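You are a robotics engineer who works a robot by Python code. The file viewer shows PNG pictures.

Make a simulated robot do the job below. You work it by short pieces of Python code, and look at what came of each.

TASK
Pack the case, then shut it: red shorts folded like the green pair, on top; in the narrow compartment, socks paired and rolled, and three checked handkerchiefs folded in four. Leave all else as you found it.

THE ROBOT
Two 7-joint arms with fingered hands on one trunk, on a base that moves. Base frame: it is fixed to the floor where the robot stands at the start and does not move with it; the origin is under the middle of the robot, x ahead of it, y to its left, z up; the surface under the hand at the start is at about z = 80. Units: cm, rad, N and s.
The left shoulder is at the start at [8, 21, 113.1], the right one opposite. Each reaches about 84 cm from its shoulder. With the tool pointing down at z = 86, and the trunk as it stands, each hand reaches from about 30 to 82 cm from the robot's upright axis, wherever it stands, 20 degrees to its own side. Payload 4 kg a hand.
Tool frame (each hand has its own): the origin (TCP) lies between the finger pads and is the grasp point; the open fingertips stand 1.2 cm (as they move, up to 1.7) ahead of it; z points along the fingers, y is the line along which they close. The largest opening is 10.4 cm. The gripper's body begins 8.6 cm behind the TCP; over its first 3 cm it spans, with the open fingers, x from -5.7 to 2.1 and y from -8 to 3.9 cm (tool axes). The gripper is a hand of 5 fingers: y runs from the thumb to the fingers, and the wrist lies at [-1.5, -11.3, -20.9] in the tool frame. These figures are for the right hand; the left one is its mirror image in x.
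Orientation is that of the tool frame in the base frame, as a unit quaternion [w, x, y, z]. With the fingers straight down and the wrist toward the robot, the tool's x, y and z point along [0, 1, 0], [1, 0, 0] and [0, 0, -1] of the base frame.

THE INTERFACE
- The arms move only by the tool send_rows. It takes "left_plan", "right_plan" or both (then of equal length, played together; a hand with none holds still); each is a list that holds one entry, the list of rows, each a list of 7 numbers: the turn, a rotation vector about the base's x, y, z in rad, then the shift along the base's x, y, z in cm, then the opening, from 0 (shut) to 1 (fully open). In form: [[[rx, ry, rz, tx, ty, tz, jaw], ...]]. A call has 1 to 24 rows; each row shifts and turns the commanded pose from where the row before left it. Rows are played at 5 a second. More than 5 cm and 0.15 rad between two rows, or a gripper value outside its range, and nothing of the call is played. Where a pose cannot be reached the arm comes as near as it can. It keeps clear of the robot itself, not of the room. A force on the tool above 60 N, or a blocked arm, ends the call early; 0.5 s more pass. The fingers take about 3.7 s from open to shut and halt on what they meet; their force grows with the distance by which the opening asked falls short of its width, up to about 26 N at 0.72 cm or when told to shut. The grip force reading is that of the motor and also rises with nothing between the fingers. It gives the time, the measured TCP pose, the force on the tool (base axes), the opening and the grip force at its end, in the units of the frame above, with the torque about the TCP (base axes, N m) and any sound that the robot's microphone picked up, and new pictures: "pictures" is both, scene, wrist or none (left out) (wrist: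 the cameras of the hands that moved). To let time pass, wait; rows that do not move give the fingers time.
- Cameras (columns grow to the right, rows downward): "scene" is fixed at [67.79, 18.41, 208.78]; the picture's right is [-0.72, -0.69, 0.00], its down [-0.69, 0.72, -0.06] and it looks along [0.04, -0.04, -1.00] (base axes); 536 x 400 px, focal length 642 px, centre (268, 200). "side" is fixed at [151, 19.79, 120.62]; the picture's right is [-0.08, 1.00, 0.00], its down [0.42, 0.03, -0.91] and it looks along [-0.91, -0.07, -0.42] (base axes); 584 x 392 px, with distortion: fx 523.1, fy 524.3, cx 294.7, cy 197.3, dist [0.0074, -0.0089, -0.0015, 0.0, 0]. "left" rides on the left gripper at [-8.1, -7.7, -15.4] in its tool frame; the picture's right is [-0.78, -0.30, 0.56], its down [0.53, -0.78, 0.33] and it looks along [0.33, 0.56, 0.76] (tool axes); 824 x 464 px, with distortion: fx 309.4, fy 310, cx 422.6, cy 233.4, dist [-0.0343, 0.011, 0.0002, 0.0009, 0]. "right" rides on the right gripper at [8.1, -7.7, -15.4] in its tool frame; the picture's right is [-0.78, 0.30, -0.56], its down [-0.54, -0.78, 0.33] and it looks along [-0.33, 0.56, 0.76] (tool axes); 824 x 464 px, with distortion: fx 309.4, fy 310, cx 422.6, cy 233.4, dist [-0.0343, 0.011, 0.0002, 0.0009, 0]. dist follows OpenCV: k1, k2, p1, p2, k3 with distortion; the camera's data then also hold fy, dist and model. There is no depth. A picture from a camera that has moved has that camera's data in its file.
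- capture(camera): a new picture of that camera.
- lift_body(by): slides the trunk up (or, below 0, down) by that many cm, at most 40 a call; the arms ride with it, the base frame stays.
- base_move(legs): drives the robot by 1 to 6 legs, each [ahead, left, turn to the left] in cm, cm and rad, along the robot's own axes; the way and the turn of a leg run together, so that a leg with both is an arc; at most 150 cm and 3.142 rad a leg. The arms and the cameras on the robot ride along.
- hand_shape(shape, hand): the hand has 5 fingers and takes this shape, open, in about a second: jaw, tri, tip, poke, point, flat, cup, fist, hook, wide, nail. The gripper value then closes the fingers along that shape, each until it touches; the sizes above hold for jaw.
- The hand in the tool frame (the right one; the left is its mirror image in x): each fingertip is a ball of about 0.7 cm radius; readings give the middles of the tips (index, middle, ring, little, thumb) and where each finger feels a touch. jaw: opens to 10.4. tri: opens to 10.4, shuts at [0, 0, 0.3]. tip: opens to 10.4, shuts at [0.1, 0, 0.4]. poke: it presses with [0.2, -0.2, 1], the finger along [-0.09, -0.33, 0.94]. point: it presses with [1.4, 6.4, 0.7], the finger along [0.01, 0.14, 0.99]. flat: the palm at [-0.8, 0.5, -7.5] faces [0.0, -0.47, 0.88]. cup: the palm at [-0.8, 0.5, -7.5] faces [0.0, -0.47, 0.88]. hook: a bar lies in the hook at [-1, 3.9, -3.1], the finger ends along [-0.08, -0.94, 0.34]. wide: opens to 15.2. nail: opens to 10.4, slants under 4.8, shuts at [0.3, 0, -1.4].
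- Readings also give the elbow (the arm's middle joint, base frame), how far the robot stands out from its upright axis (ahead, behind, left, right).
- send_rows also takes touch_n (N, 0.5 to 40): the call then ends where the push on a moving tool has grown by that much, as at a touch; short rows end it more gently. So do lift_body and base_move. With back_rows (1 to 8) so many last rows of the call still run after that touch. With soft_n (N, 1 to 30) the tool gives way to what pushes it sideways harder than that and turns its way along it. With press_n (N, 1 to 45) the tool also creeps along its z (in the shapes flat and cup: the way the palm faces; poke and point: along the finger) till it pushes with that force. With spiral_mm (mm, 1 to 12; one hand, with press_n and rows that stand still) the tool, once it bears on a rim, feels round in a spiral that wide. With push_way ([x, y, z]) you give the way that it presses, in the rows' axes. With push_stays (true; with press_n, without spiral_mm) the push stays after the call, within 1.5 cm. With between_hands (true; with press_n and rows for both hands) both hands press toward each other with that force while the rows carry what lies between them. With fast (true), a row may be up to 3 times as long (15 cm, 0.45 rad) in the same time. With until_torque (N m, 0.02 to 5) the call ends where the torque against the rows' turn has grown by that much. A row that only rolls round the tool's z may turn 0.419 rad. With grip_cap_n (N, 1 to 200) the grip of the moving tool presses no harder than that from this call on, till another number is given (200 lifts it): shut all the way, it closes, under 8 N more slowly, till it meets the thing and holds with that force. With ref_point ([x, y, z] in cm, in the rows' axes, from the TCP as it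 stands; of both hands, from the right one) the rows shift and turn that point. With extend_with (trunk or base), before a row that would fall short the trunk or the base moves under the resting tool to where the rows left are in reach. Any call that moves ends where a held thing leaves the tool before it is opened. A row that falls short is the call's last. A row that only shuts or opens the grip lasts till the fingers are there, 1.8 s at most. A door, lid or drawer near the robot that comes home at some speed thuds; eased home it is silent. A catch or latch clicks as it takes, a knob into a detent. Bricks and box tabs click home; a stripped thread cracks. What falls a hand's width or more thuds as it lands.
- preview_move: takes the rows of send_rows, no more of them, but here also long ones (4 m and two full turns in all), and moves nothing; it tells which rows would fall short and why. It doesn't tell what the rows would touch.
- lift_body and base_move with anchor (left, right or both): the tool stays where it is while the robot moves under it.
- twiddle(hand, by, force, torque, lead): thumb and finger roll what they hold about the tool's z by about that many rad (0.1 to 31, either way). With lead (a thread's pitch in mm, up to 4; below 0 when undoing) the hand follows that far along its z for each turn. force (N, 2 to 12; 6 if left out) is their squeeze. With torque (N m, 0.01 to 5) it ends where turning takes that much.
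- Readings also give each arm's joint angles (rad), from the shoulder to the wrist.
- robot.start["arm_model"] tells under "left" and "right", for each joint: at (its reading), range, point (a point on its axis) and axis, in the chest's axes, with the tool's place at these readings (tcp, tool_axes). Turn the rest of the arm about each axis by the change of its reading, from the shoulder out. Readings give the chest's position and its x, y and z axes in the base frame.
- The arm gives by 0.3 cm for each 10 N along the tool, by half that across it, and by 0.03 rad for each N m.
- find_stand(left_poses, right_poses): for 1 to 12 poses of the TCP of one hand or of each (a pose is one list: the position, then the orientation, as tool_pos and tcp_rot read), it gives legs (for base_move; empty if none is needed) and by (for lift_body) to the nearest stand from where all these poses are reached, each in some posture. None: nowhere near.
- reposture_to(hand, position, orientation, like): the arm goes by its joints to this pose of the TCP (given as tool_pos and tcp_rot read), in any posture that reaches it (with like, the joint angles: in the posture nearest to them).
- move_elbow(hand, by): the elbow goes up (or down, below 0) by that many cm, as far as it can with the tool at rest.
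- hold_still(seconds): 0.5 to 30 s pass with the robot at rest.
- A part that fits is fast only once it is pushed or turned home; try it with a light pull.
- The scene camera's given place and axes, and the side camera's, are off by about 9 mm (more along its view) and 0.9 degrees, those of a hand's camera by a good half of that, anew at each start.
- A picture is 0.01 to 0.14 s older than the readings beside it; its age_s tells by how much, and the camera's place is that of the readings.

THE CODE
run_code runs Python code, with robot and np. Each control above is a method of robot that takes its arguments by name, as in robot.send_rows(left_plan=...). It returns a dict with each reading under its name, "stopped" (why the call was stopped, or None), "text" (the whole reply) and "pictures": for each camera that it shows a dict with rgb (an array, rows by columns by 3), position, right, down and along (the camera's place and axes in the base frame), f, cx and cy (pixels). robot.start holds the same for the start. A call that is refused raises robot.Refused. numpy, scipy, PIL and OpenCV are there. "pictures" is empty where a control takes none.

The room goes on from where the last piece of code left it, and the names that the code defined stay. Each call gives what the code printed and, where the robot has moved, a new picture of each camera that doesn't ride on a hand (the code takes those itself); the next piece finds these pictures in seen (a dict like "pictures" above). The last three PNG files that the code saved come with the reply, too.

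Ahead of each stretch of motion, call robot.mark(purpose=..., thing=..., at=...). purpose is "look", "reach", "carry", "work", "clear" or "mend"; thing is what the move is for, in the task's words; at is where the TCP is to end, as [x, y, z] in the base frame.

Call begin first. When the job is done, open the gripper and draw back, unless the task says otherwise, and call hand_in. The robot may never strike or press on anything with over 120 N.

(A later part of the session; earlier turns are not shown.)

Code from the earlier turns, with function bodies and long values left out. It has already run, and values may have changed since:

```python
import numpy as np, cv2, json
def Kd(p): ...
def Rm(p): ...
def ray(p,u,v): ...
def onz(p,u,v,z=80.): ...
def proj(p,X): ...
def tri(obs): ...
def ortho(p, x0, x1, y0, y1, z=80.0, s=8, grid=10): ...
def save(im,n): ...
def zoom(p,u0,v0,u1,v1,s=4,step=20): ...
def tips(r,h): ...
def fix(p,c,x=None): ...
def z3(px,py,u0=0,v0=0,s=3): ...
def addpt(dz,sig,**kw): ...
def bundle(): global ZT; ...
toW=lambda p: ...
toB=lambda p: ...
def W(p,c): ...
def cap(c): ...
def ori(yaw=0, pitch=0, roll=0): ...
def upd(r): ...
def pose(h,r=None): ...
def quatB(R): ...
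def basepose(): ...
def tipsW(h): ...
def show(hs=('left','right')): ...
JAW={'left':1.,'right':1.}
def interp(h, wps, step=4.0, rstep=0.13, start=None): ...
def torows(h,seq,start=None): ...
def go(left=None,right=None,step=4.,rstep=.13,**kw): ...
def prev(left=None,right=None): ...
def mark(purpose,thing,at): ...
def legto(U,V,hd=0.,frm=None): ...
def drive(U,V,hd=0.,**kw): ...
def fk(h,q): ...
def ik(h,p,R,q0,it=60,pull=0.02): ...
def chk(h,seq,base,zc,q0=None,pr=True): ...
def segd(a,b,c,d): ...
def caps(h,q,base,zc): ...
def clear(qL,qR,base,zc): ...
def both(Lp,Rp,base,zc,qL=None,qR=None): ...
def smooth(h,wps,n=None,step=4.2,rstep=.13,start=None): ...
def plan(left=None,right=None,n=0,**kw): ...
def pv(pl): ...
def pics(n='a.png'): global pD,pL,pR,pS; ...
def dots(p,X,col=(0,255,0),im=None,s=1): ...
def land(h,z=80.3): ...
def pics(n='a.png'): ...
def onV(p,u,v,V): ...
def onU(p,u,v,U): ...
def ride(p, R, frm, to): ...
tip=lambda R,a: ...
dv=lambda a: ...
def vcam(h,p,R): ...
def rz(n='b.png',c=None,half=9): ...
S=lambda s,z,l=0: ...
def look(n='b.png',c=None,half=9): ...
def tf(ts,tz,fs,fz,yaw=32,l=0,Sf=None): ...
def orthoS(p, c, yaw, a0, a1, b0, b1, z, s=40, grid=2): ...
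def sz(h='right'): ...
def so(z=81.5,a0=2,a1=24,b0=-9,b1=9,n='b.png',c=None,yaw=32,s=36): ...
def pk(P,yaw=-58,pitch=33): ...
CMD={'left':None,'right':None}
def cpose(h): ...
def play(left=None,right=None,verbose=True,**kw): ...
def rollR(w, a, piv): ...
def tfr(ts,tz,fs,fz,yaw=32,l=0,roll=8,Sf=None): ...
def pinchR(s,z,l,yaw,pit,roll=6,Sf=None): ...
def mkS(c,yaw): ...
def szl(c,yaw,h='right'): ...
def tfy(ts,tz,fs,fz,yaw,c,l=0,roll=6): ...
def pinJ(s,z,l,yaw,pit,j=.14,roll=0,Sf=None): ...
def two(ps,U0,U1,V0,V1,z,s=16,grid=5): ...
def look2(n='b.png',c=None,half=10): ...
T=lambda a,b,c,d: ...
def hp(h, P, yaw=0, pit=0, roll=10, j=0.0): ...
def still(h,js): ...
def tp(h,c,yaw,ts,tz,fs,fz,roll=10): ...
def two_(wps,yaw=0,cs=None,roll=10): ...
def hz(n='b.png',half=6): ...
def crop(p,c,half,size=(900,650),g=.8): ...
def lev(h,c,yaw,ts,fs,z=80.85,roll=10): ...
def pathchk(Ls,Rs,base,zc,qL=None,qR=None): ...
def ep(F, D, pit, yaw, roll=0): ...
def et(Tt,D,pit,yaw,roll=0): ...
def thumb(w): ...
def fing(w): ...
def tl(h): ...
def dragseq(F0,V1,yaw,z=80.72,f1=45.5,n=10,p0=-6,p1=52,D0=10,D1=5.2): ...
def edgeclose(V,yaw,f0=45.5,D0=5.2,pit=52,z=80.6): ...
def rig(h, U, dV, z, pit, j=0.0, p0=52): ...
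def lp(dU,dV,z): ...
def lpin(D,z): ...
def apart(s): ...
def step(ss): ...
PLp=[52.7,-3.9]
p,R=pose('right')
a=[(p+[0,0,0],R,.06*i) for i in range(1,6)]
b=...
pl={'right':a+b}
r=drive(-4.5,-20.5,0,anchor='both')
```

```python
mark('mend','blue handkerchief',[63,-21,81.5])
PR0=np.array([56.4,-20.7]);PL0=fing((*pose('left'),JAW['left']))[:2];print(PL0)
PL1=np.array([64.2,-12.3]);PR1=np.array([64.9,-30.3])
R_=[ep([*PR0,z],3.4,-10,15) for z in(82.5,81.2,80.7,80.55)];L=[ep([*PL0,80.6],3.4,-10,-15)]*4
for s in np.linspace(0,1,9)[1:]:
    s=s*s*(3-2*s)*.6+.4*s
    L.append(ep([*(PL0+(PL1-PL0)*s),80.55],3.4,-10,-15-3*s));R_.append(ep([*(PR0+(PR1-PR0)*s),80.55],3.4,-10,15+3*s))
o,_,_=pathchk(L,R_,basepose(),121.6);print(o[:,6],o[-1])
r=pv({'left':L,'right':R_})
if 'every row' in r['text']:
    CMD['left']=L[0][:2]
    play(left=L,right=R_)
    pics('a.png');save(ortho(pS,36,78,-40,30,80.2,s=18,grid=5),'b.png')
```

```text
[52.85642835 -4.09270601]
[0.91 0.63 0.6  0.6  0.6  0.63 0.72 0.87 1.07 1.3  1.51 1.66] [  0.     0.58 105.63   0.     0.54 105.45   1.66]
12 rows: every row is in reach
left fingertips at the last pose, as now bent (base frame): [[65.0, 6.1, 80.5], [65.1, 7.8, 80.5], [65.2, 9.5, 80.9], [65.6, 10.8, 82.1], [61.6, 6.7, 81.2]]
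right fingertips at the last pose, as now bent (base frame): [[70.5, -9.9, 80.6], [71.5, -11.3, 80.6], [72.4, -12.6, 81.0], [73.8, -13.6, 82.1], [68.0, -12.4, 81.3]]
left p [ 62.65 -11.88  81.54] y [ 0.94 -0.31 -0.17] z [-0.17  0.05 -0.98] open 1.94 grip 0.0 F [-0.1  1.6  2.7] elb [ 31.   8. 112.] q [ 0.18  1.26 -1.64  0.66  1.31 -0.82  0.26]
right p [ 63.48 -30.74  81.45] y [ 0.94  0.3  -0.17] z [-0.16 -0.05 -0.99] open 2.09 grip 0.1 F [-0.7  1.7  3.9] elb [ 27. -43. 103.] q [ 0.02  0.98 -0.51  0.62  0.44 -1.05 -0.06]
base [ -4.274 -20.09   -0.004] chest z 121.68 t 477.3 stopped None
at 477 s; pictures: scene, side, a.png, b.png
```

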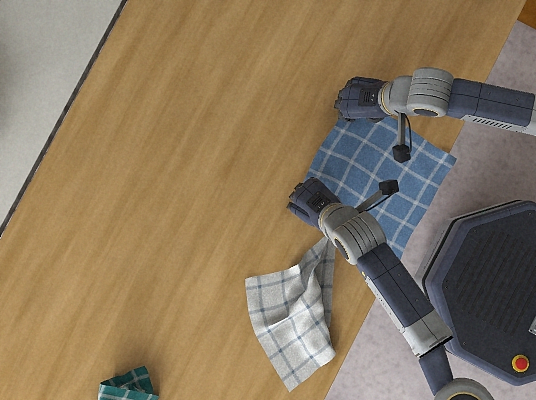

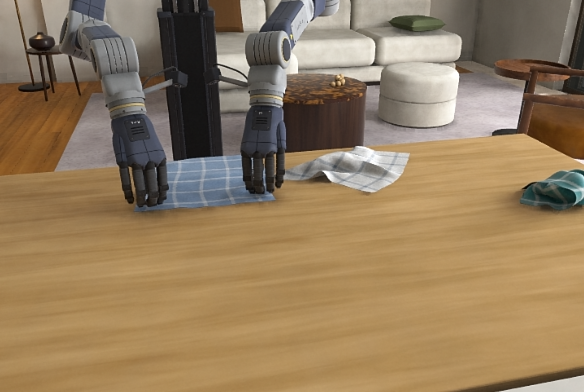

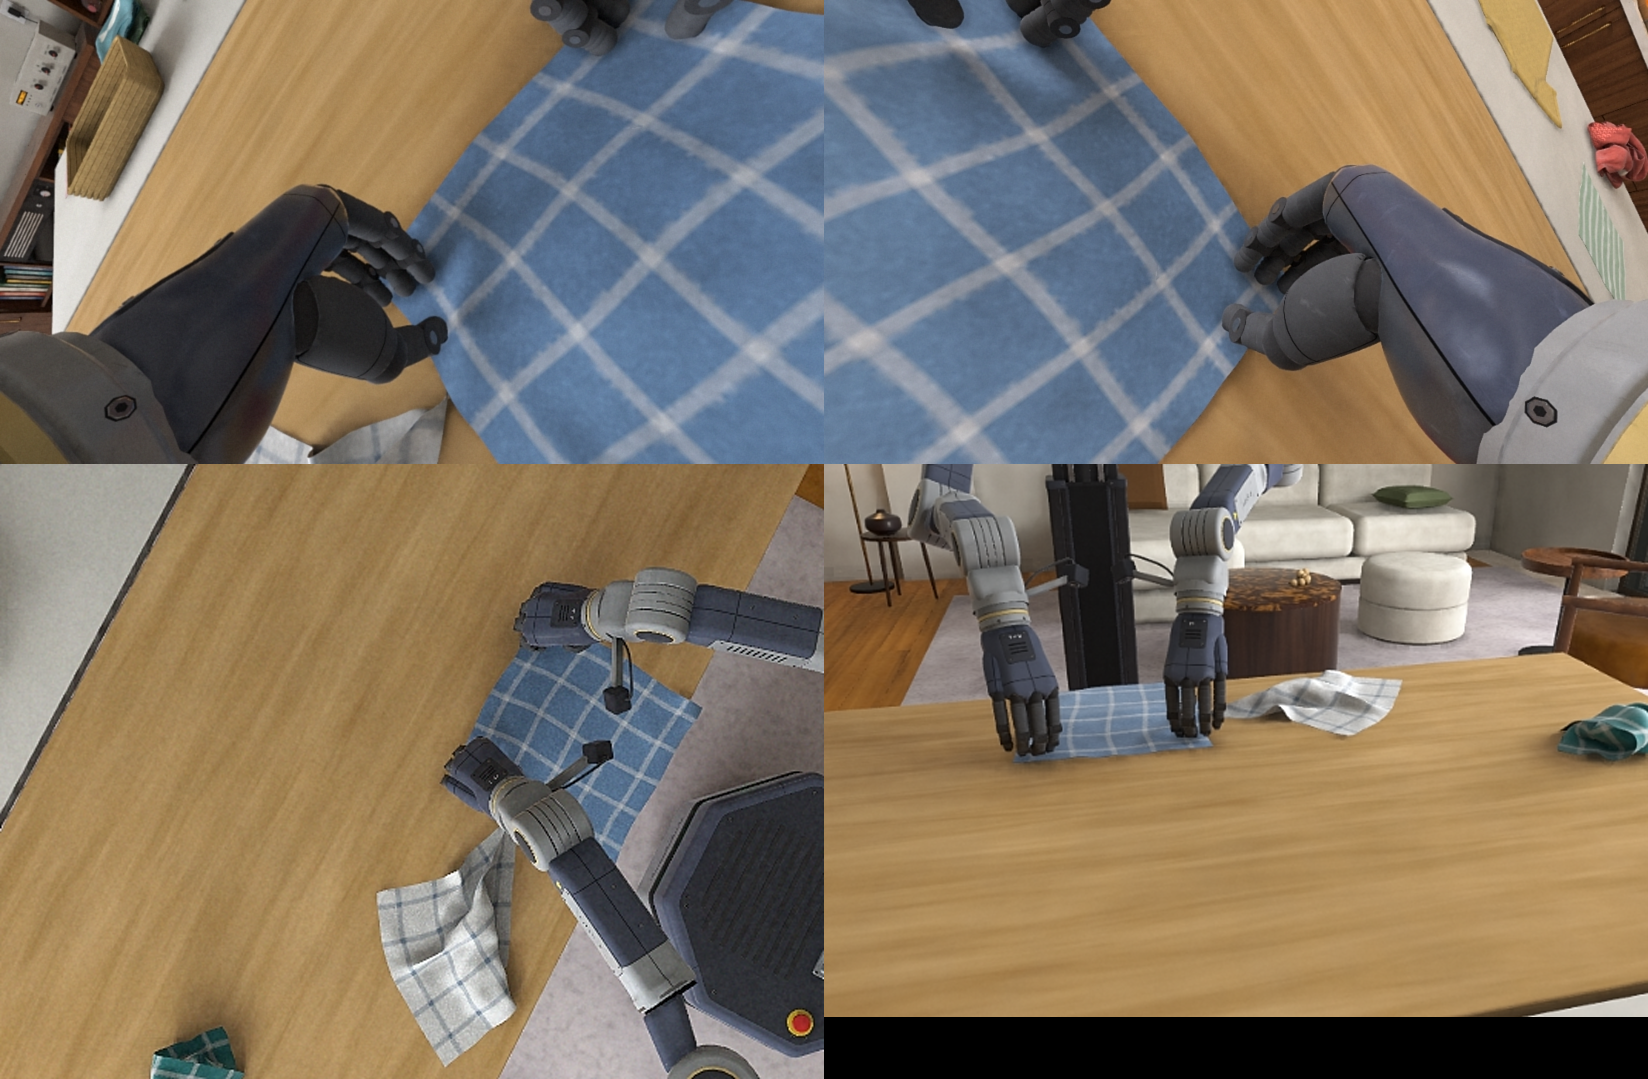

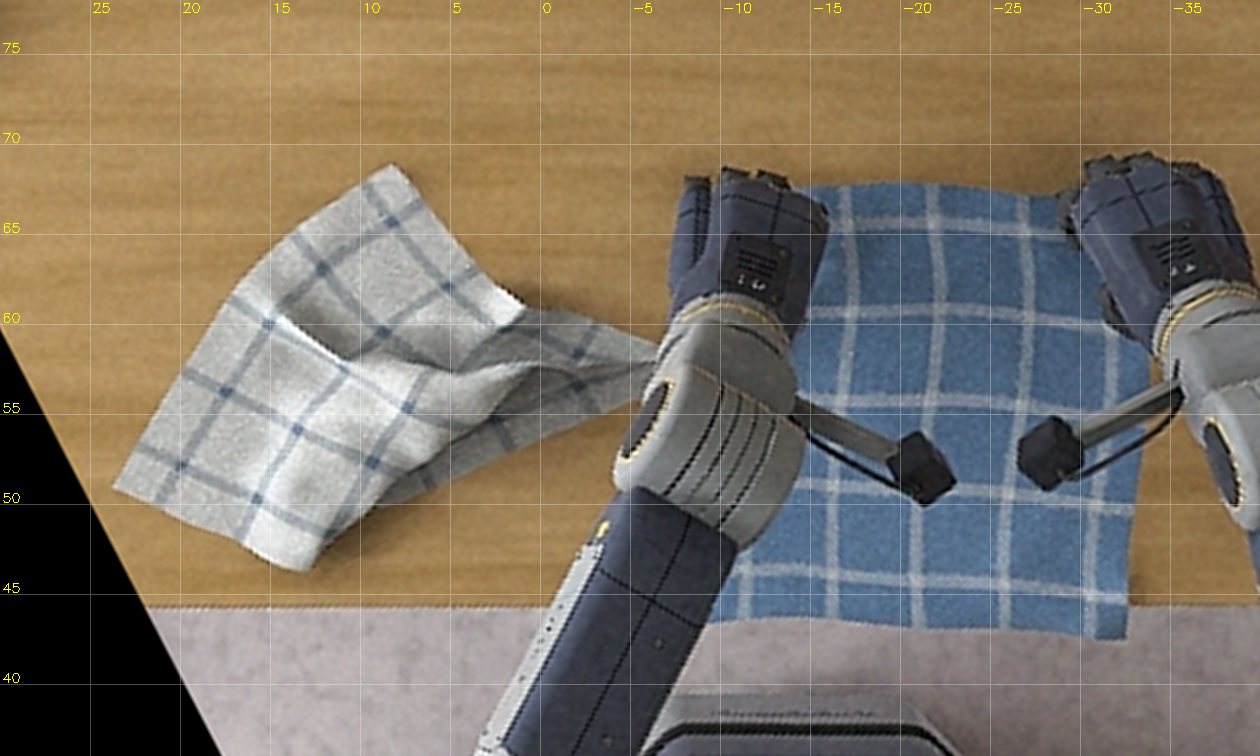

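```python
def edgeapproach(h,hem,V,yaw,over=1.6,pre=(),z=80.6,pit=52,start=None):
    # from above the table to the fingers pressing 'over'+1.2 cm from the hem, thumb below the edge
    f=hem+over+1.2;b=min(hem,43.3)
    w=list(pre)+[ep([b+4.2,V,84.6],6,pit-26,yaw),ep([b+2.6,V,82.8],6,pit-10,yaw),ep([f,V,81.5],5.6,pit-1,yaw)]
    tail=[ep([f,V,z+.2],5.3,pit,yaw),ep([f,V,z],5.2,pit,yaw),ep([(f+45.5)/2,V,z],5.2,pit,yaw),ep([45.5,V,z],5.2,pit,yaw)]
    return w,tail
mark('reach','blue handkerchief',[43.4,-20.7,80.6])
wl,tlf=edgeapproach('left',43.4,-11.5,-12,pre=[ep([63.8,-12.3,83],4,-9,-17),ep([56,-11.8,85],5,5,-14)])
wr,trt=edgeapproach('right',42.55,-30,12,pre=[ep([64.5,-30.3,83],4,-9,17),ep([56,-30.1,85],5,5,14)])
pl=plan(left=wl,right=wr);pl['left']+=tlf;pl['right']+=trt
print([thumb(w).round(1).tolist() for w in pl['right']])
r=pv(pl)
if 'every row' in r['text']:
    play(**pl);pics('a.png');save(np.hstack([ortho(pS,36,70,-38,-2,80.2,s=18,grid=5),np.vstack([crop(pL,[44,-17,79.5],12,(900,306)),crop(pR,[44,-24,79.5],12,(900,306))])]),'b.png')
```

```text
[[59.5, -31.4, 84.1], [54.8, -31.4, 84.7], [50.3, -31.3, 84.5], [46.1, -31.2, 83.8], [42.6, -31.2, 82.8], [41.2, -31.1, 81.6], [40.7, -31.0, 80.1], [40.9, -30.9, 78.5], [41.8, -30.7, 77.2], [42.1, -30.7, 76.7], [42.2, -30.7, 76.5], [42.2, -30.7, 76.5], [42.3, -30.7, 76.5]]
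13 rows: every row is in reach
left fingertips at the last pose, as now bent (base frame): [[46.4, 1.4, 79.8], [46.2, 3.2, 79.8], [45.8, 4.8, 80.1], [44.8, 6.1, 81.0], [44.1, 1.8, 77.1]]
right fingertips at the last pose, as now bent (base frame): [[51.3, -15.5, 79.7], [52.2, -17.0, 79.7], [52.7, -18.6, 80.0], [52.7, -20.4, 80.9], [49.7, -17.2, 77.0]]
left p [ 43.61 -11.08  78.83] y [ 0.6  -0.13  0.79] z [ 0.78 -0.16 -0.61] open 3.84 grip 0.1 F [1.2 0.1 4.4] elb [ 9. 18. 97.] q [ 1.22  0.6  -2.44  1.42 -1.56 -0.98  2.3 ]
right p [ 43.47 -30.53  78.88] y [0.6  0.13 0.79] z [ 0.77  0.16 -0.62] open 3.77 grip 0.1 F [-0.5  0.7  3.6] elb [ -5. -48.  93.] q [-0.65 -0.3   0.24  1.43  0.49  0.44 -0.37]
base [ -4.274 -20.09   -0.004] chest z 121.66 t 480.6 stopped None
at 481 s; pictures: scene, side, a.png, b.png
```

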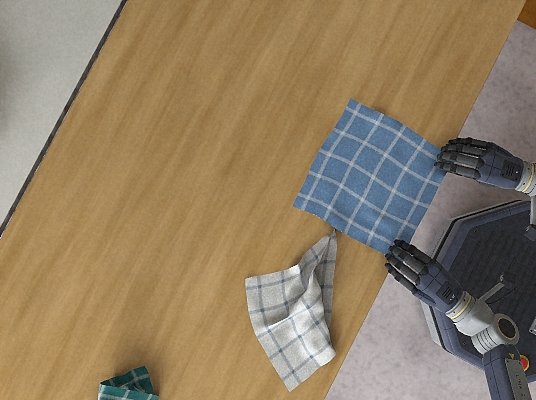

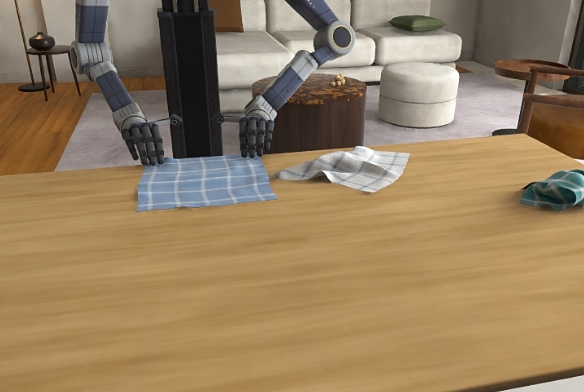

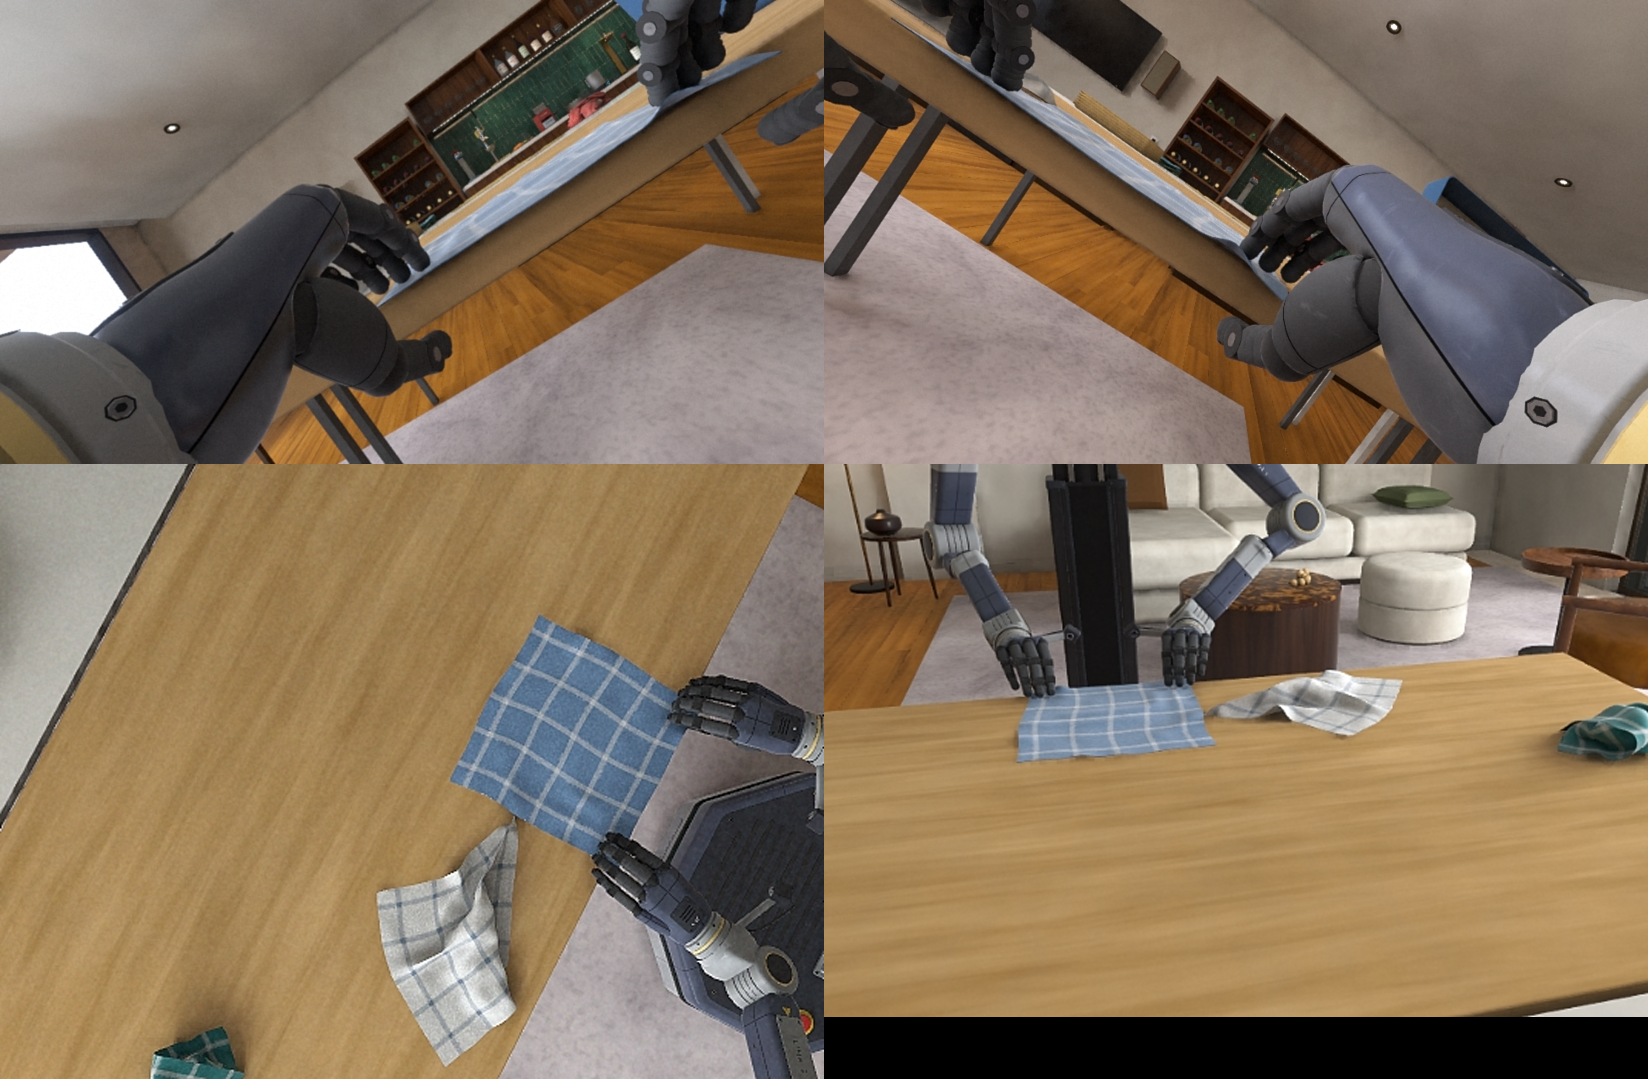

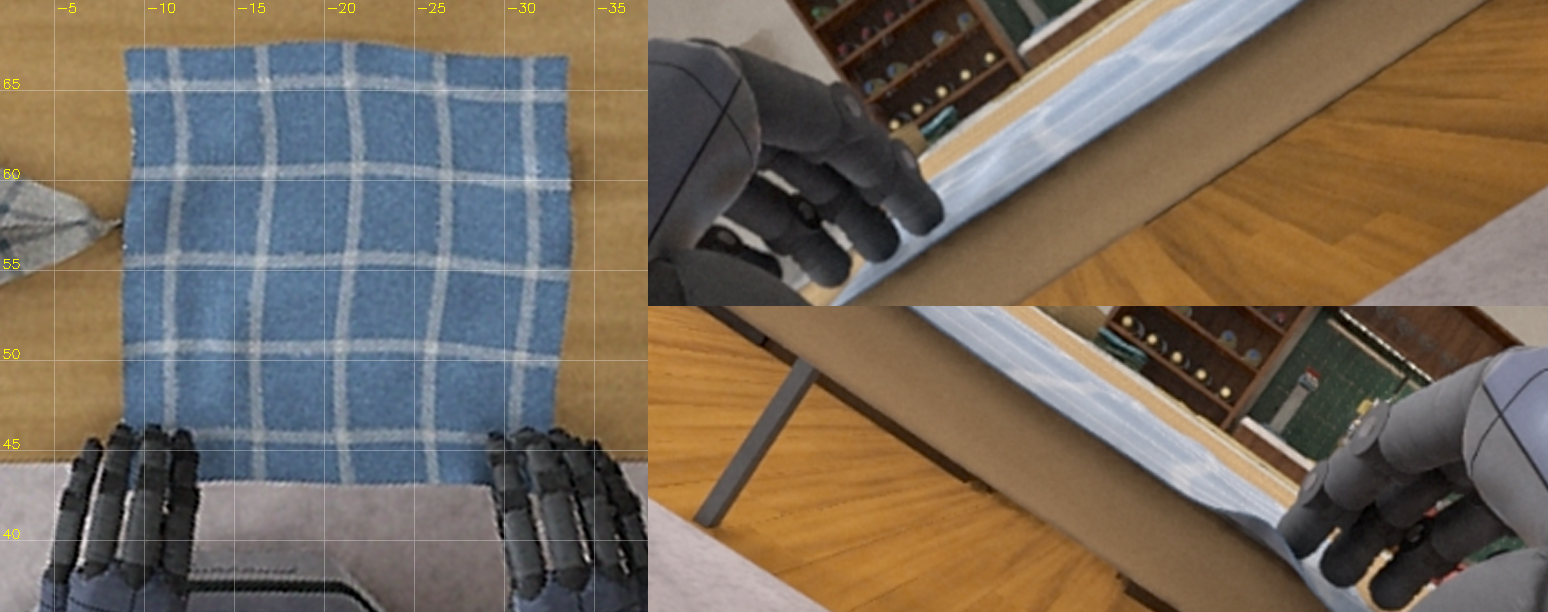

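```python
cL=edgeclose(-11.5,-12);cR=edgeclose(-30,12)
play(left=cL,right=cR,grip_cap_n=14)
R0={h:pose(h)[1] for h in('left','right')};P0={h:pose(h)[0] for h in R0}
mark('work','blue handkerchief',[60,-21,87])
pl=plan(**{h:[rig(h,43.9,0,82.5,48),rig(h,47,-.1,87,34),rig(h,53.5,-.3,89.8,14),rig(h,59.5,-.4,87.3,-3)] for h in R0},step=3)
r=pv(pl)
if 'every row' in r['text']:
    play(**pl);pics('a.png');save(np.hstack([ortho(pS,40,72,-38,-2,80.2,s=20,grid=2),crop(pD,[62,-21,82],18,(900,640))]),'b.png')
```

```text
left p [ 43.39 -11.31  80.69] y [ 0.6  -0.13  0.79] z [ 0.77 -0.16 -0.61] open 0.0 grip 13.7 F [1.5 0.8 4.4] elb [ 9. 19. 98.] q [ 1.24  0.63 -2.45  1.5  -1.52 -0.97  2.23]
right p [ 43.51 -30.13  80.61] y [0.6  0.13 0.79] z [ 0.77  0.17 -0.61] open 0.0 grip 13.8 F [1.  0.1 3.9] elb [ -6. -47.  93.] q [-0.6  -0.31  0.2   1.5   0.53  0.4  -0.42]
base [ -4.274 -20.09   -0.004] chest z 121.66 t 483.0 stopped None
8 rows: every row is in reach
left fingertips at the last pose, as now bent (base frame): [[60.8, 5.1, 86.8], [60.7, 7.1, 86.3], [59.9, 8.5, 86.6], [59.8, 10.3, 87.6], [59.5, 5.7, 86.7]]
right fingertips at the last pose, as now bent (base frame): [[65.8, -11.6, 86.7], [66.6, -12.9, 86.3], [66.9, -14.6, 86.4], [67.7, -16.1, 87.5], [64.8, -12.6, 86.6]]
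left p [ 59.64 -11.83  87.35] y [ 0.99 -0.13 -0.03] z [-0.05 -0.16 -0.99] open 0.0 grip 14.0 F [-0.6 -0.7  1.2] elb [ 28.  16. 113.] q [ 0.48  1.29 -1.66  1.17  1.03 -0.8   0.8 ]
right p [ 59.56 -30.59  87.  ] y [ 0.99  0.13 -0.05] z [-0.07  0.16 -0.98] open 0.0 grip 13.5 F [-0.3  2.6 -1.6] elb [ 23. -48.  99.] q [ 0.28  0.8  -0.71  1.16  0.5  -1.18  0.3 ]
base [ -4.274 -20.09   -0.004] chest z 121.69 t 485.9 stopped None
at 486 s; pictures: scene, side, a.png, b.png
```

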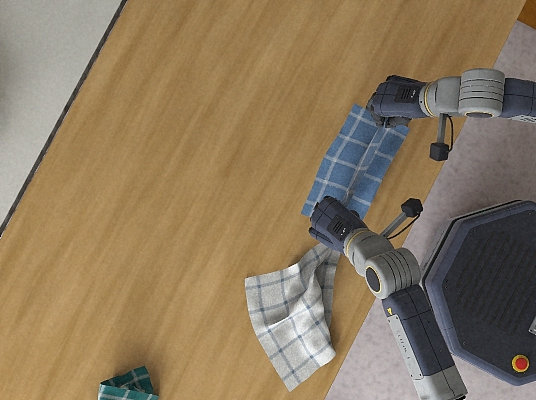

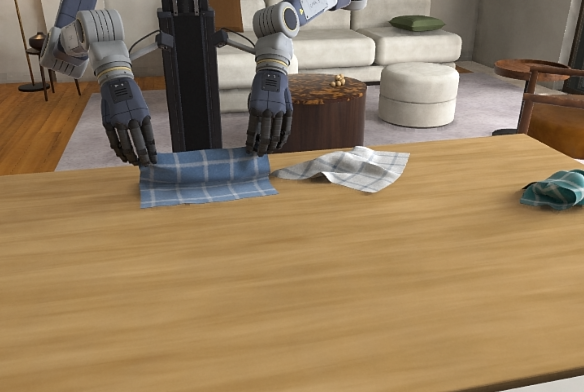

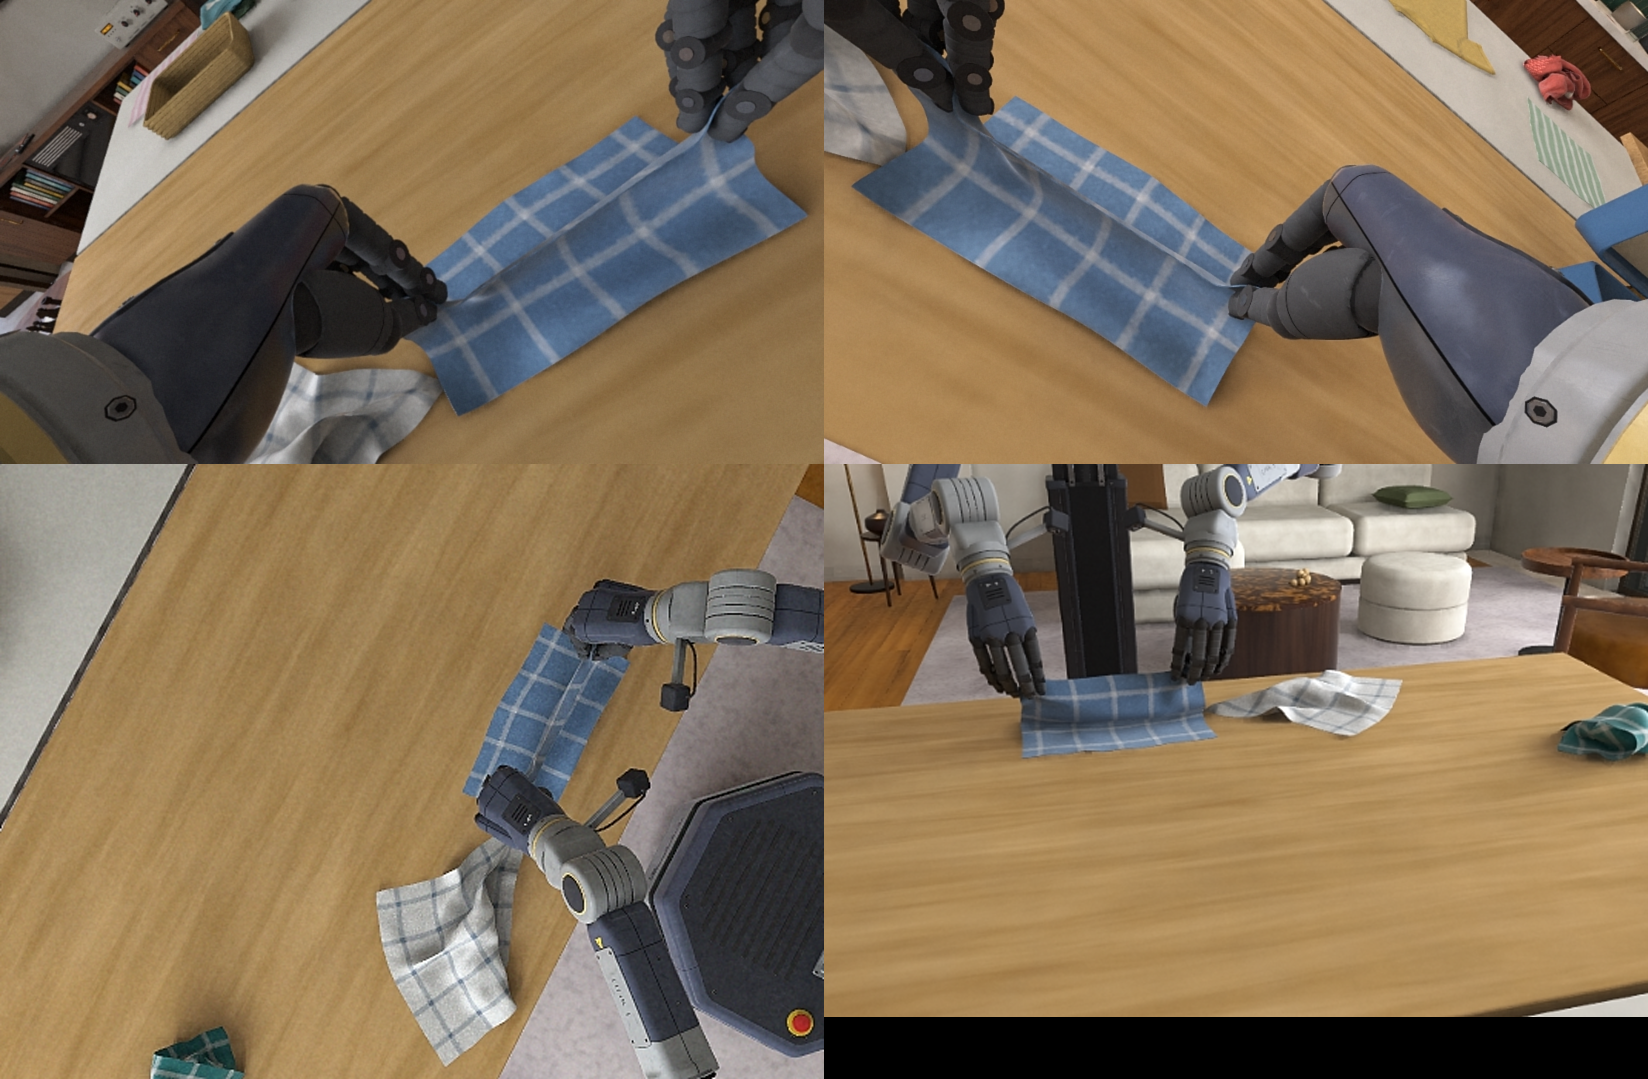

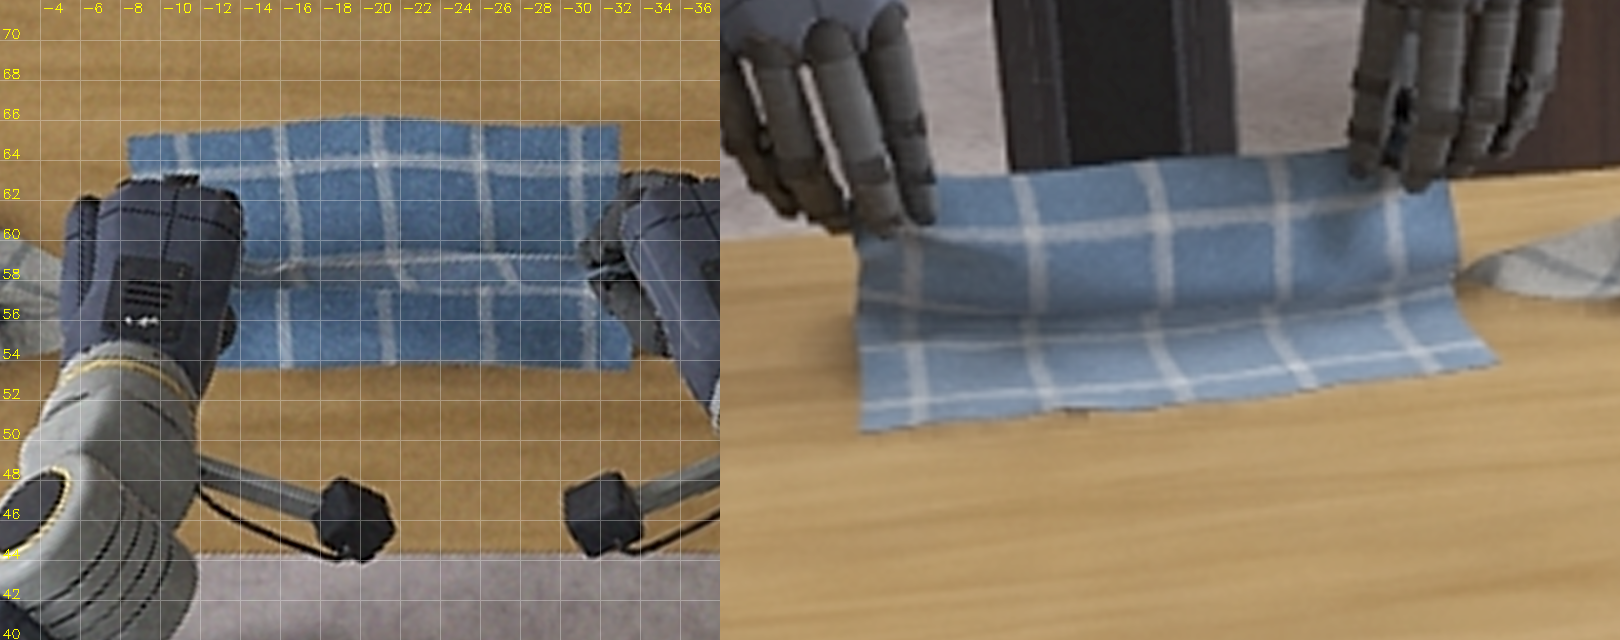

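```python
def relpose(h,Rr,U,V,z,j):
    return (np.array([U,V,z]),Rr,j)
Vs={'left':.05,'right':.05};Ue={'left':62.85,'right':63.15}
pl=plan(**{h:[rig(h,Ue[h]-1.2,Vs[h]-.2,84.6,-9),rig(h,Ue[h],Vs[h],82.2,-13)] for h in R0},step=1.8)
for h in R0:
    for i in range(1,9):
        j=.055*i;D=j*10.4
        pl[h].append(rig(h,Ue[h]+D*.42,Vs[h]+(-.06*D if h=='left' else .06*D),82.2+.1*D,-13+1.0*i,j))
    pl[h]+=[rig(h,Ue[h]+2,Vs[h],z,-4,.46) for z in(84,86)]
print(fing(pl['right'][-3]).round(1),thumb(pl['right'][-3]).round(1))
r=pv(pl)
if 'every row' in r['text']:
    n=len(pl['left'])-10
    play(left=pl['left'][:n],right=pl['right'][:n],verbose=False)
    mark('clear','blue handkerchief',[65,-21,86])
    play(left=pl['left'][n:],right=pl['right'][n:]);pics('a.png');save(np.hstack([two([pL,pR],48,72,-38,-4,80.4,s=22,grid=2)]),'b.png')
```

```text
[ 68.  -29.4  82. ] [ 62.1 -30.1  82.6]
14 rows: every row is in reach
left fingertips at the last pose, as now bent (base frame): [[65.5, 7.0, 85.7], [65.5, 9.2, 85.1], [64.7, 10.6, 85.4], [64.5, 12.4, 86.4], [64.8, 8.0, 85.6]]
right fingertips at the last pose, as now bent (base frame): [[71.0, -9.5, 85.7], [71.8, -10.8, 85.3], [72.0, -12.6, 85.6], [72.8, -14.0, 86.5], [70.1, -10.6, 85.6]]
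left p [ 64.88 -11.18  85.91] y [ 0.99 -0.13 -0.06] z [-0.08 -0.16 -0.98] open 4.73 grip 0.0 F [-0.3  2.2  0.3] elb [ 30.  11. 113.] q [ 0.31  1.28 -1.59  0.81  1.24 -0.76  0.52]
right p [ 65.14 -30.2   86.02] y [ 0.99  0.13 -0.06] z [-0.08  0.16 -0.98] open 4.63 grip 0.1 F [-0.4  1.3 -1.6] elb [ 27. -46. 103.] q [ 0.15  0.98 -0.68  0.78  0.59 -1.03  0.23]
base [ -4.274 -20.09   -0.004] chest z 121.58 t 490.8 stopped None
at 491 s; pictures: scene, side, a.png, b.png
```

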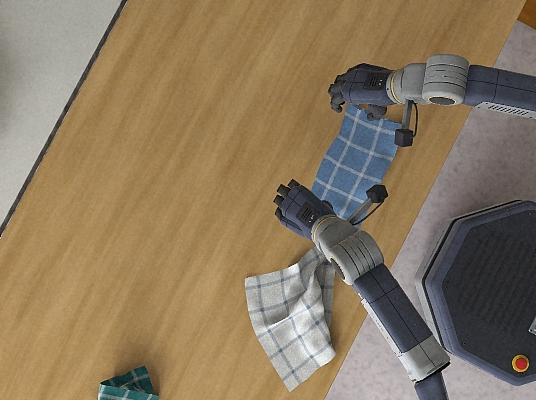

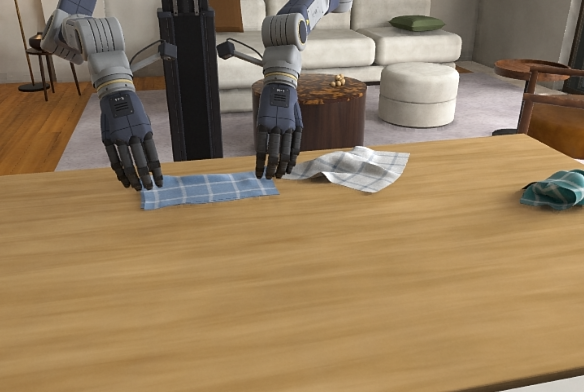

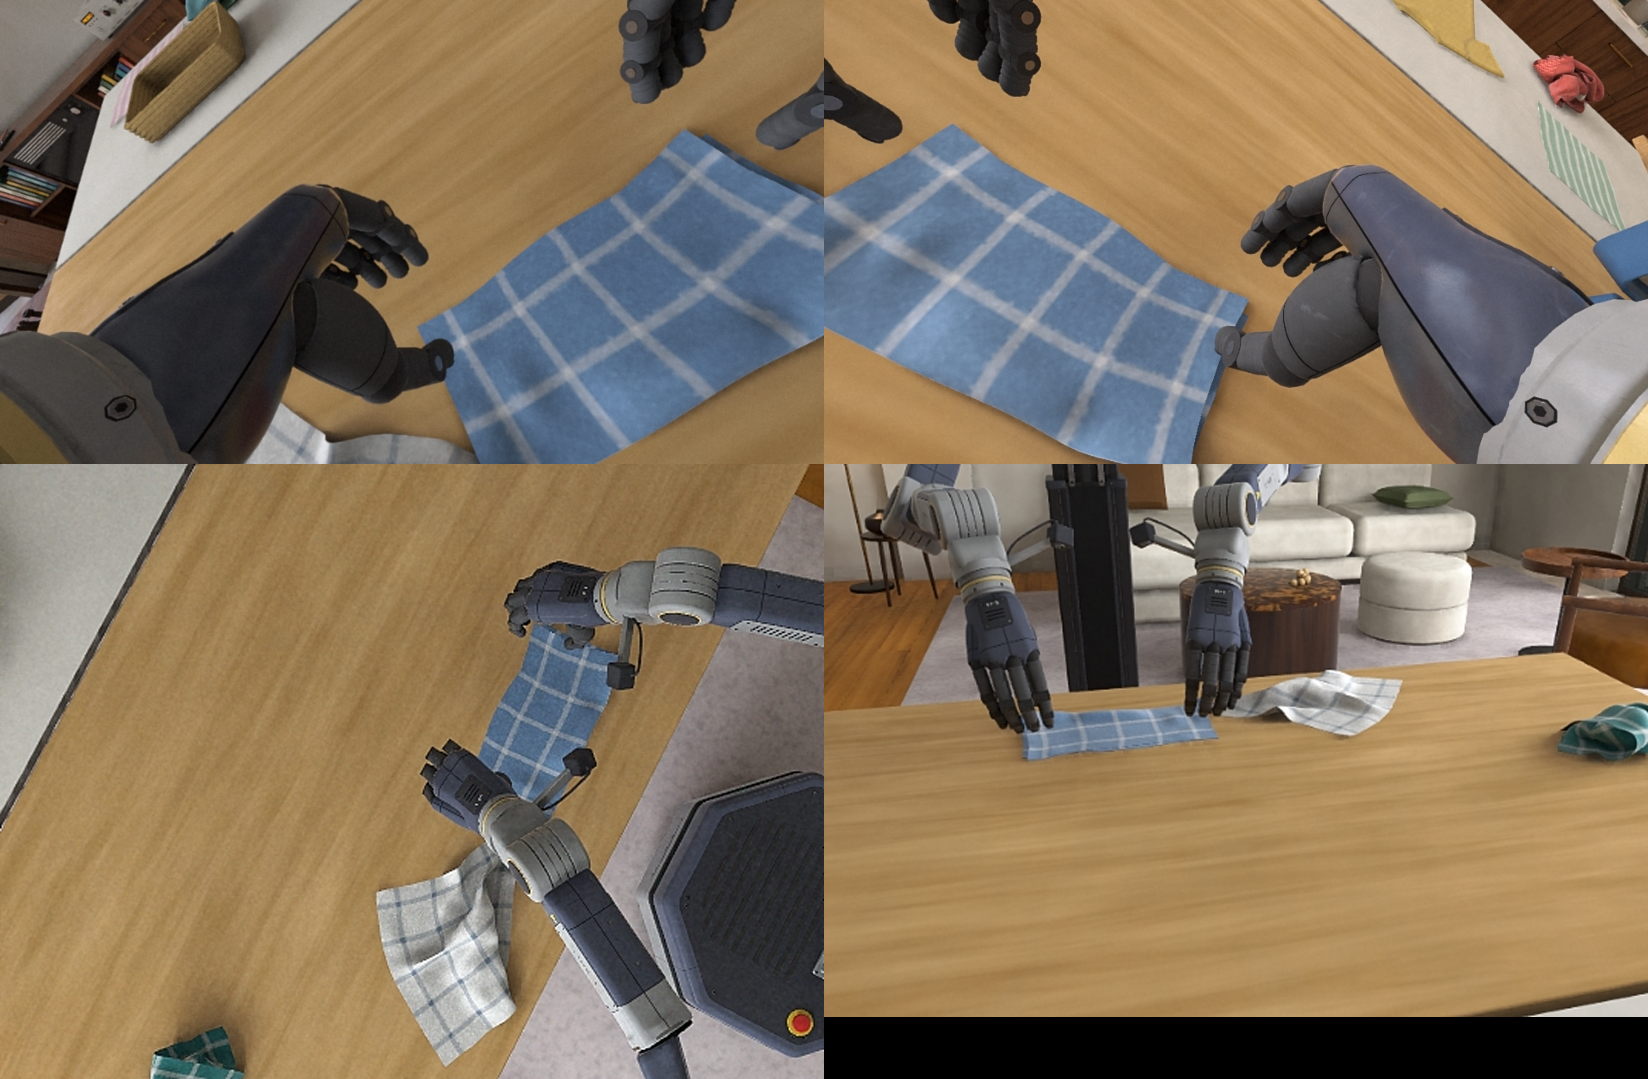

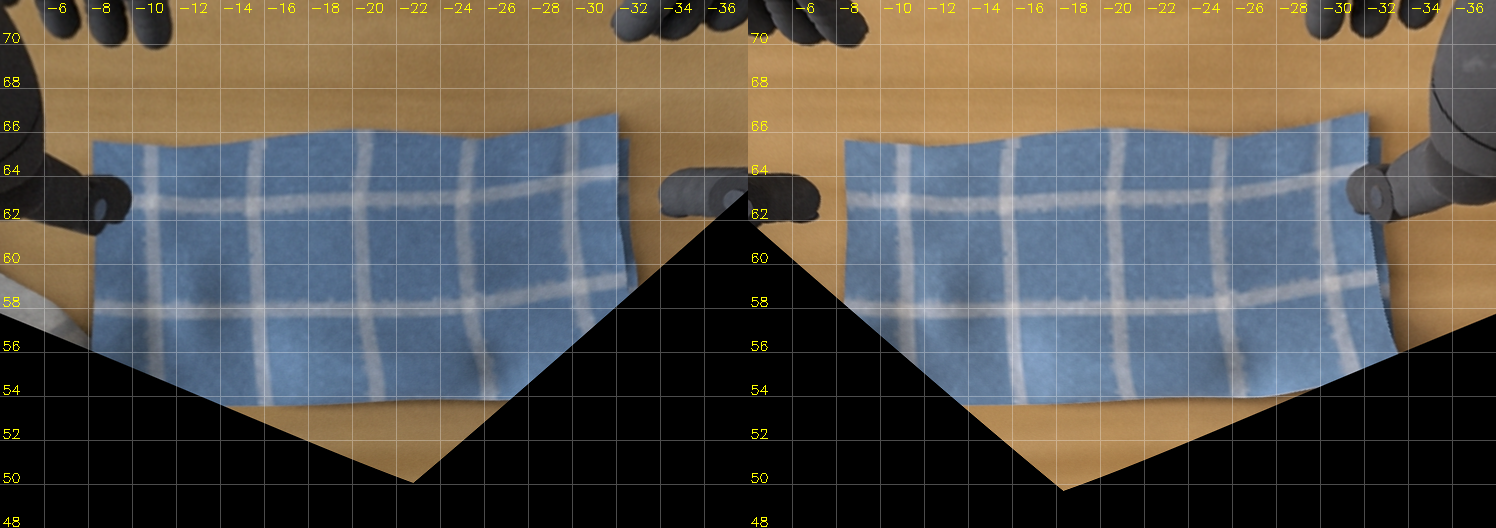

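```python
def sm(s): s=np.clip(s,0,1);return s*s*(3-2*s)
def ei(F,D,pit,yaw,roll=0,h='right'):
    # pose with the INDEX tip at F
    R=ori(yaw,pit,roll);sx=.6 if h=='right' else -.6
    return (np.array(F,float)-R.apply([sx,D/2,.40]),R,max(0,(D-1.45)/10.4))
a0=np.array([59.8,-11.]);b0=np.array([60.,-29.2]);Vc=-25.
ln=np.linalg.norm(a0-b0);c0=(a0+b0)/2;c1=np.array([45.5+ln/2,Vc]);th0=np.arctan2(a0[0]-b0[0],a0[1]-b0[1])
N=18;L=[];R_=[]
for i in range(N+1):
    s=min(i/14,1);u=.5*sm(s)+.5*s;th=th0+(np.pi/2-th0)*u;c=c0+(c1-c0)*u;d_=np.array([np.sin(th),np.cos(th)])*(ln/2+.1*u)
    k=np.clip((i-8)/(N-8),0,1)
    L.append(et([*(c+d_),80.7 if i<=15 else 80.7+1.6*(i-15)],3.4,20,-8-20*u))
    R_.append(ei([*(c-d_+[0,.6*k]),80.68],8-2.8*np.clip((i-12)/(N-12),0,1),-8+60*k,48-36*u,-8*(1-k)))
print([thumb(w).round(1).tolist() for w in R_[6:]])
pl=plan(left=[et([*a0,83.5],3.4,20,-8),et([*a0,81.6],3.4,20,-8)],right=[ei([*b0,83.8],7.5,-8,45,-6),ei([*b0,81.6],8,-8,48,-8)])
full={'left':pl['left']+[et([*a0,80.9],3.4,20,-8)]+L,'right':pl['right']+[ei([*b0,80.9],8,-8,48,-8)]+R_}
o,_,_=pathchk(full['left'],full['right'],basepose(),121.6);print(o[:,[0,3,6]].T)
r=pv(full)
```

```text
[[46.0, -34.3, 81.9], [44.3, -33.5, 81.9], [42.7, -32.6, 81.9], [41.2, -31.6, 81.1], [40.1, -30.5, 80.3], [39.3, -29.4, 79.4], [38.8, -28.4, 78.6], [39.0, -27.3, 78.0], [39.4, -26.5, 77.5], [40.1, -26.3, 77.1], [40.9, -26.1, 76.8], [41.6, -25.9, 76.7], [42.3, -25.7, 76.6]]
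[[ 0.    0.    0.    0.    0.    0.    0.    0.    0.    0.    0.    0.    0.    0.    0.    0.    0.    0.    0.    0.    0.    0.    0.    0.    0.    0.    0.  ]
 [ 0.    0.    0.    0.    0.    0.    0.    0.    0.    0.    0.    0.    0.    0.    0.    0.    0.    0.    0.    0.    0.    0.    0.    0.    0.    0.    0.  ]
 [ 4.92  5.03  5.32  5.79  6.42  7.2   7.89  7.89  7.88  7.85  7.86  7.93  8.1   7.58  6.36  5.15  4.04  3.8   3.92  4.33  4.95  5.46  6.02  6.58  8.15  9.83 11.59]]
27 rows: every row is in reach
left fingertips at the last pose, as now bent (base frame): [[72.6, -7.1, 87.1], [72.9, -5.4, 87.1], [73.1, -3.7, 87.5], [73.3, -2.3, 88.7], [67.0, -5.3, 85.1]]
right fingertips at the last pose, as now bent (base frame): [[50.8, -10.1, 81.1], [51.6, -11.6, 81.1], [52.1, -13.3, 81.3], [52.1, -15.0, 82.2], [47.7, -12.6, 76.2]]
at 491 s; pictures: scene, side
```

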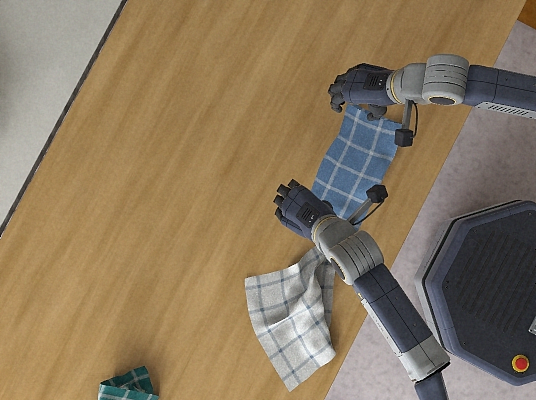

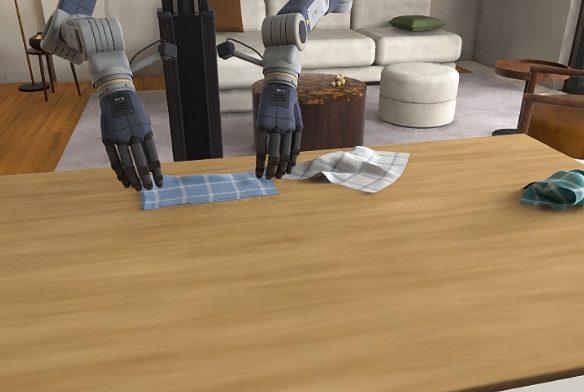

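```python
mark('work','blue handkerchief',[43.6,-25.3,79])
play(**full)
pics('a.png');save(np.hstack([ortho(pS,36,76,-36,20,80.3,s=17,grid=5),crop(pR,[44,-25,79.5],9,(800,680))]),'b.png')
```

```text
left p [ 65.11 -25.67  86.45] y [ 0.83 -0.44  0.35] z [ 0.31 -0.17 -0.94] open 2.04 grip 0.0 F [0.4 0.5 1.4] elb [ 32.   6. 114.] q [ 0.11  1.29 -1.88  0.88  0.54 -0.33  1.16]
right p [ 43.69 -25.39  78.92] y [0.59 0.12 0.79] z [ 0.78  0.17 -0.61] open 3.72 grip 0.0 F [-1.1  0.6  0.5] elb [ -7. -37.  93.] q [ 0.48 -0.32 -0.64  1.38 -0.19  0.44 -0.01]
base [ -4.274 -20.09   -0.004] chest z 121.74 t 497.9 stopped None
at 498 s; pictures: scene, side, a.png, b.png
```

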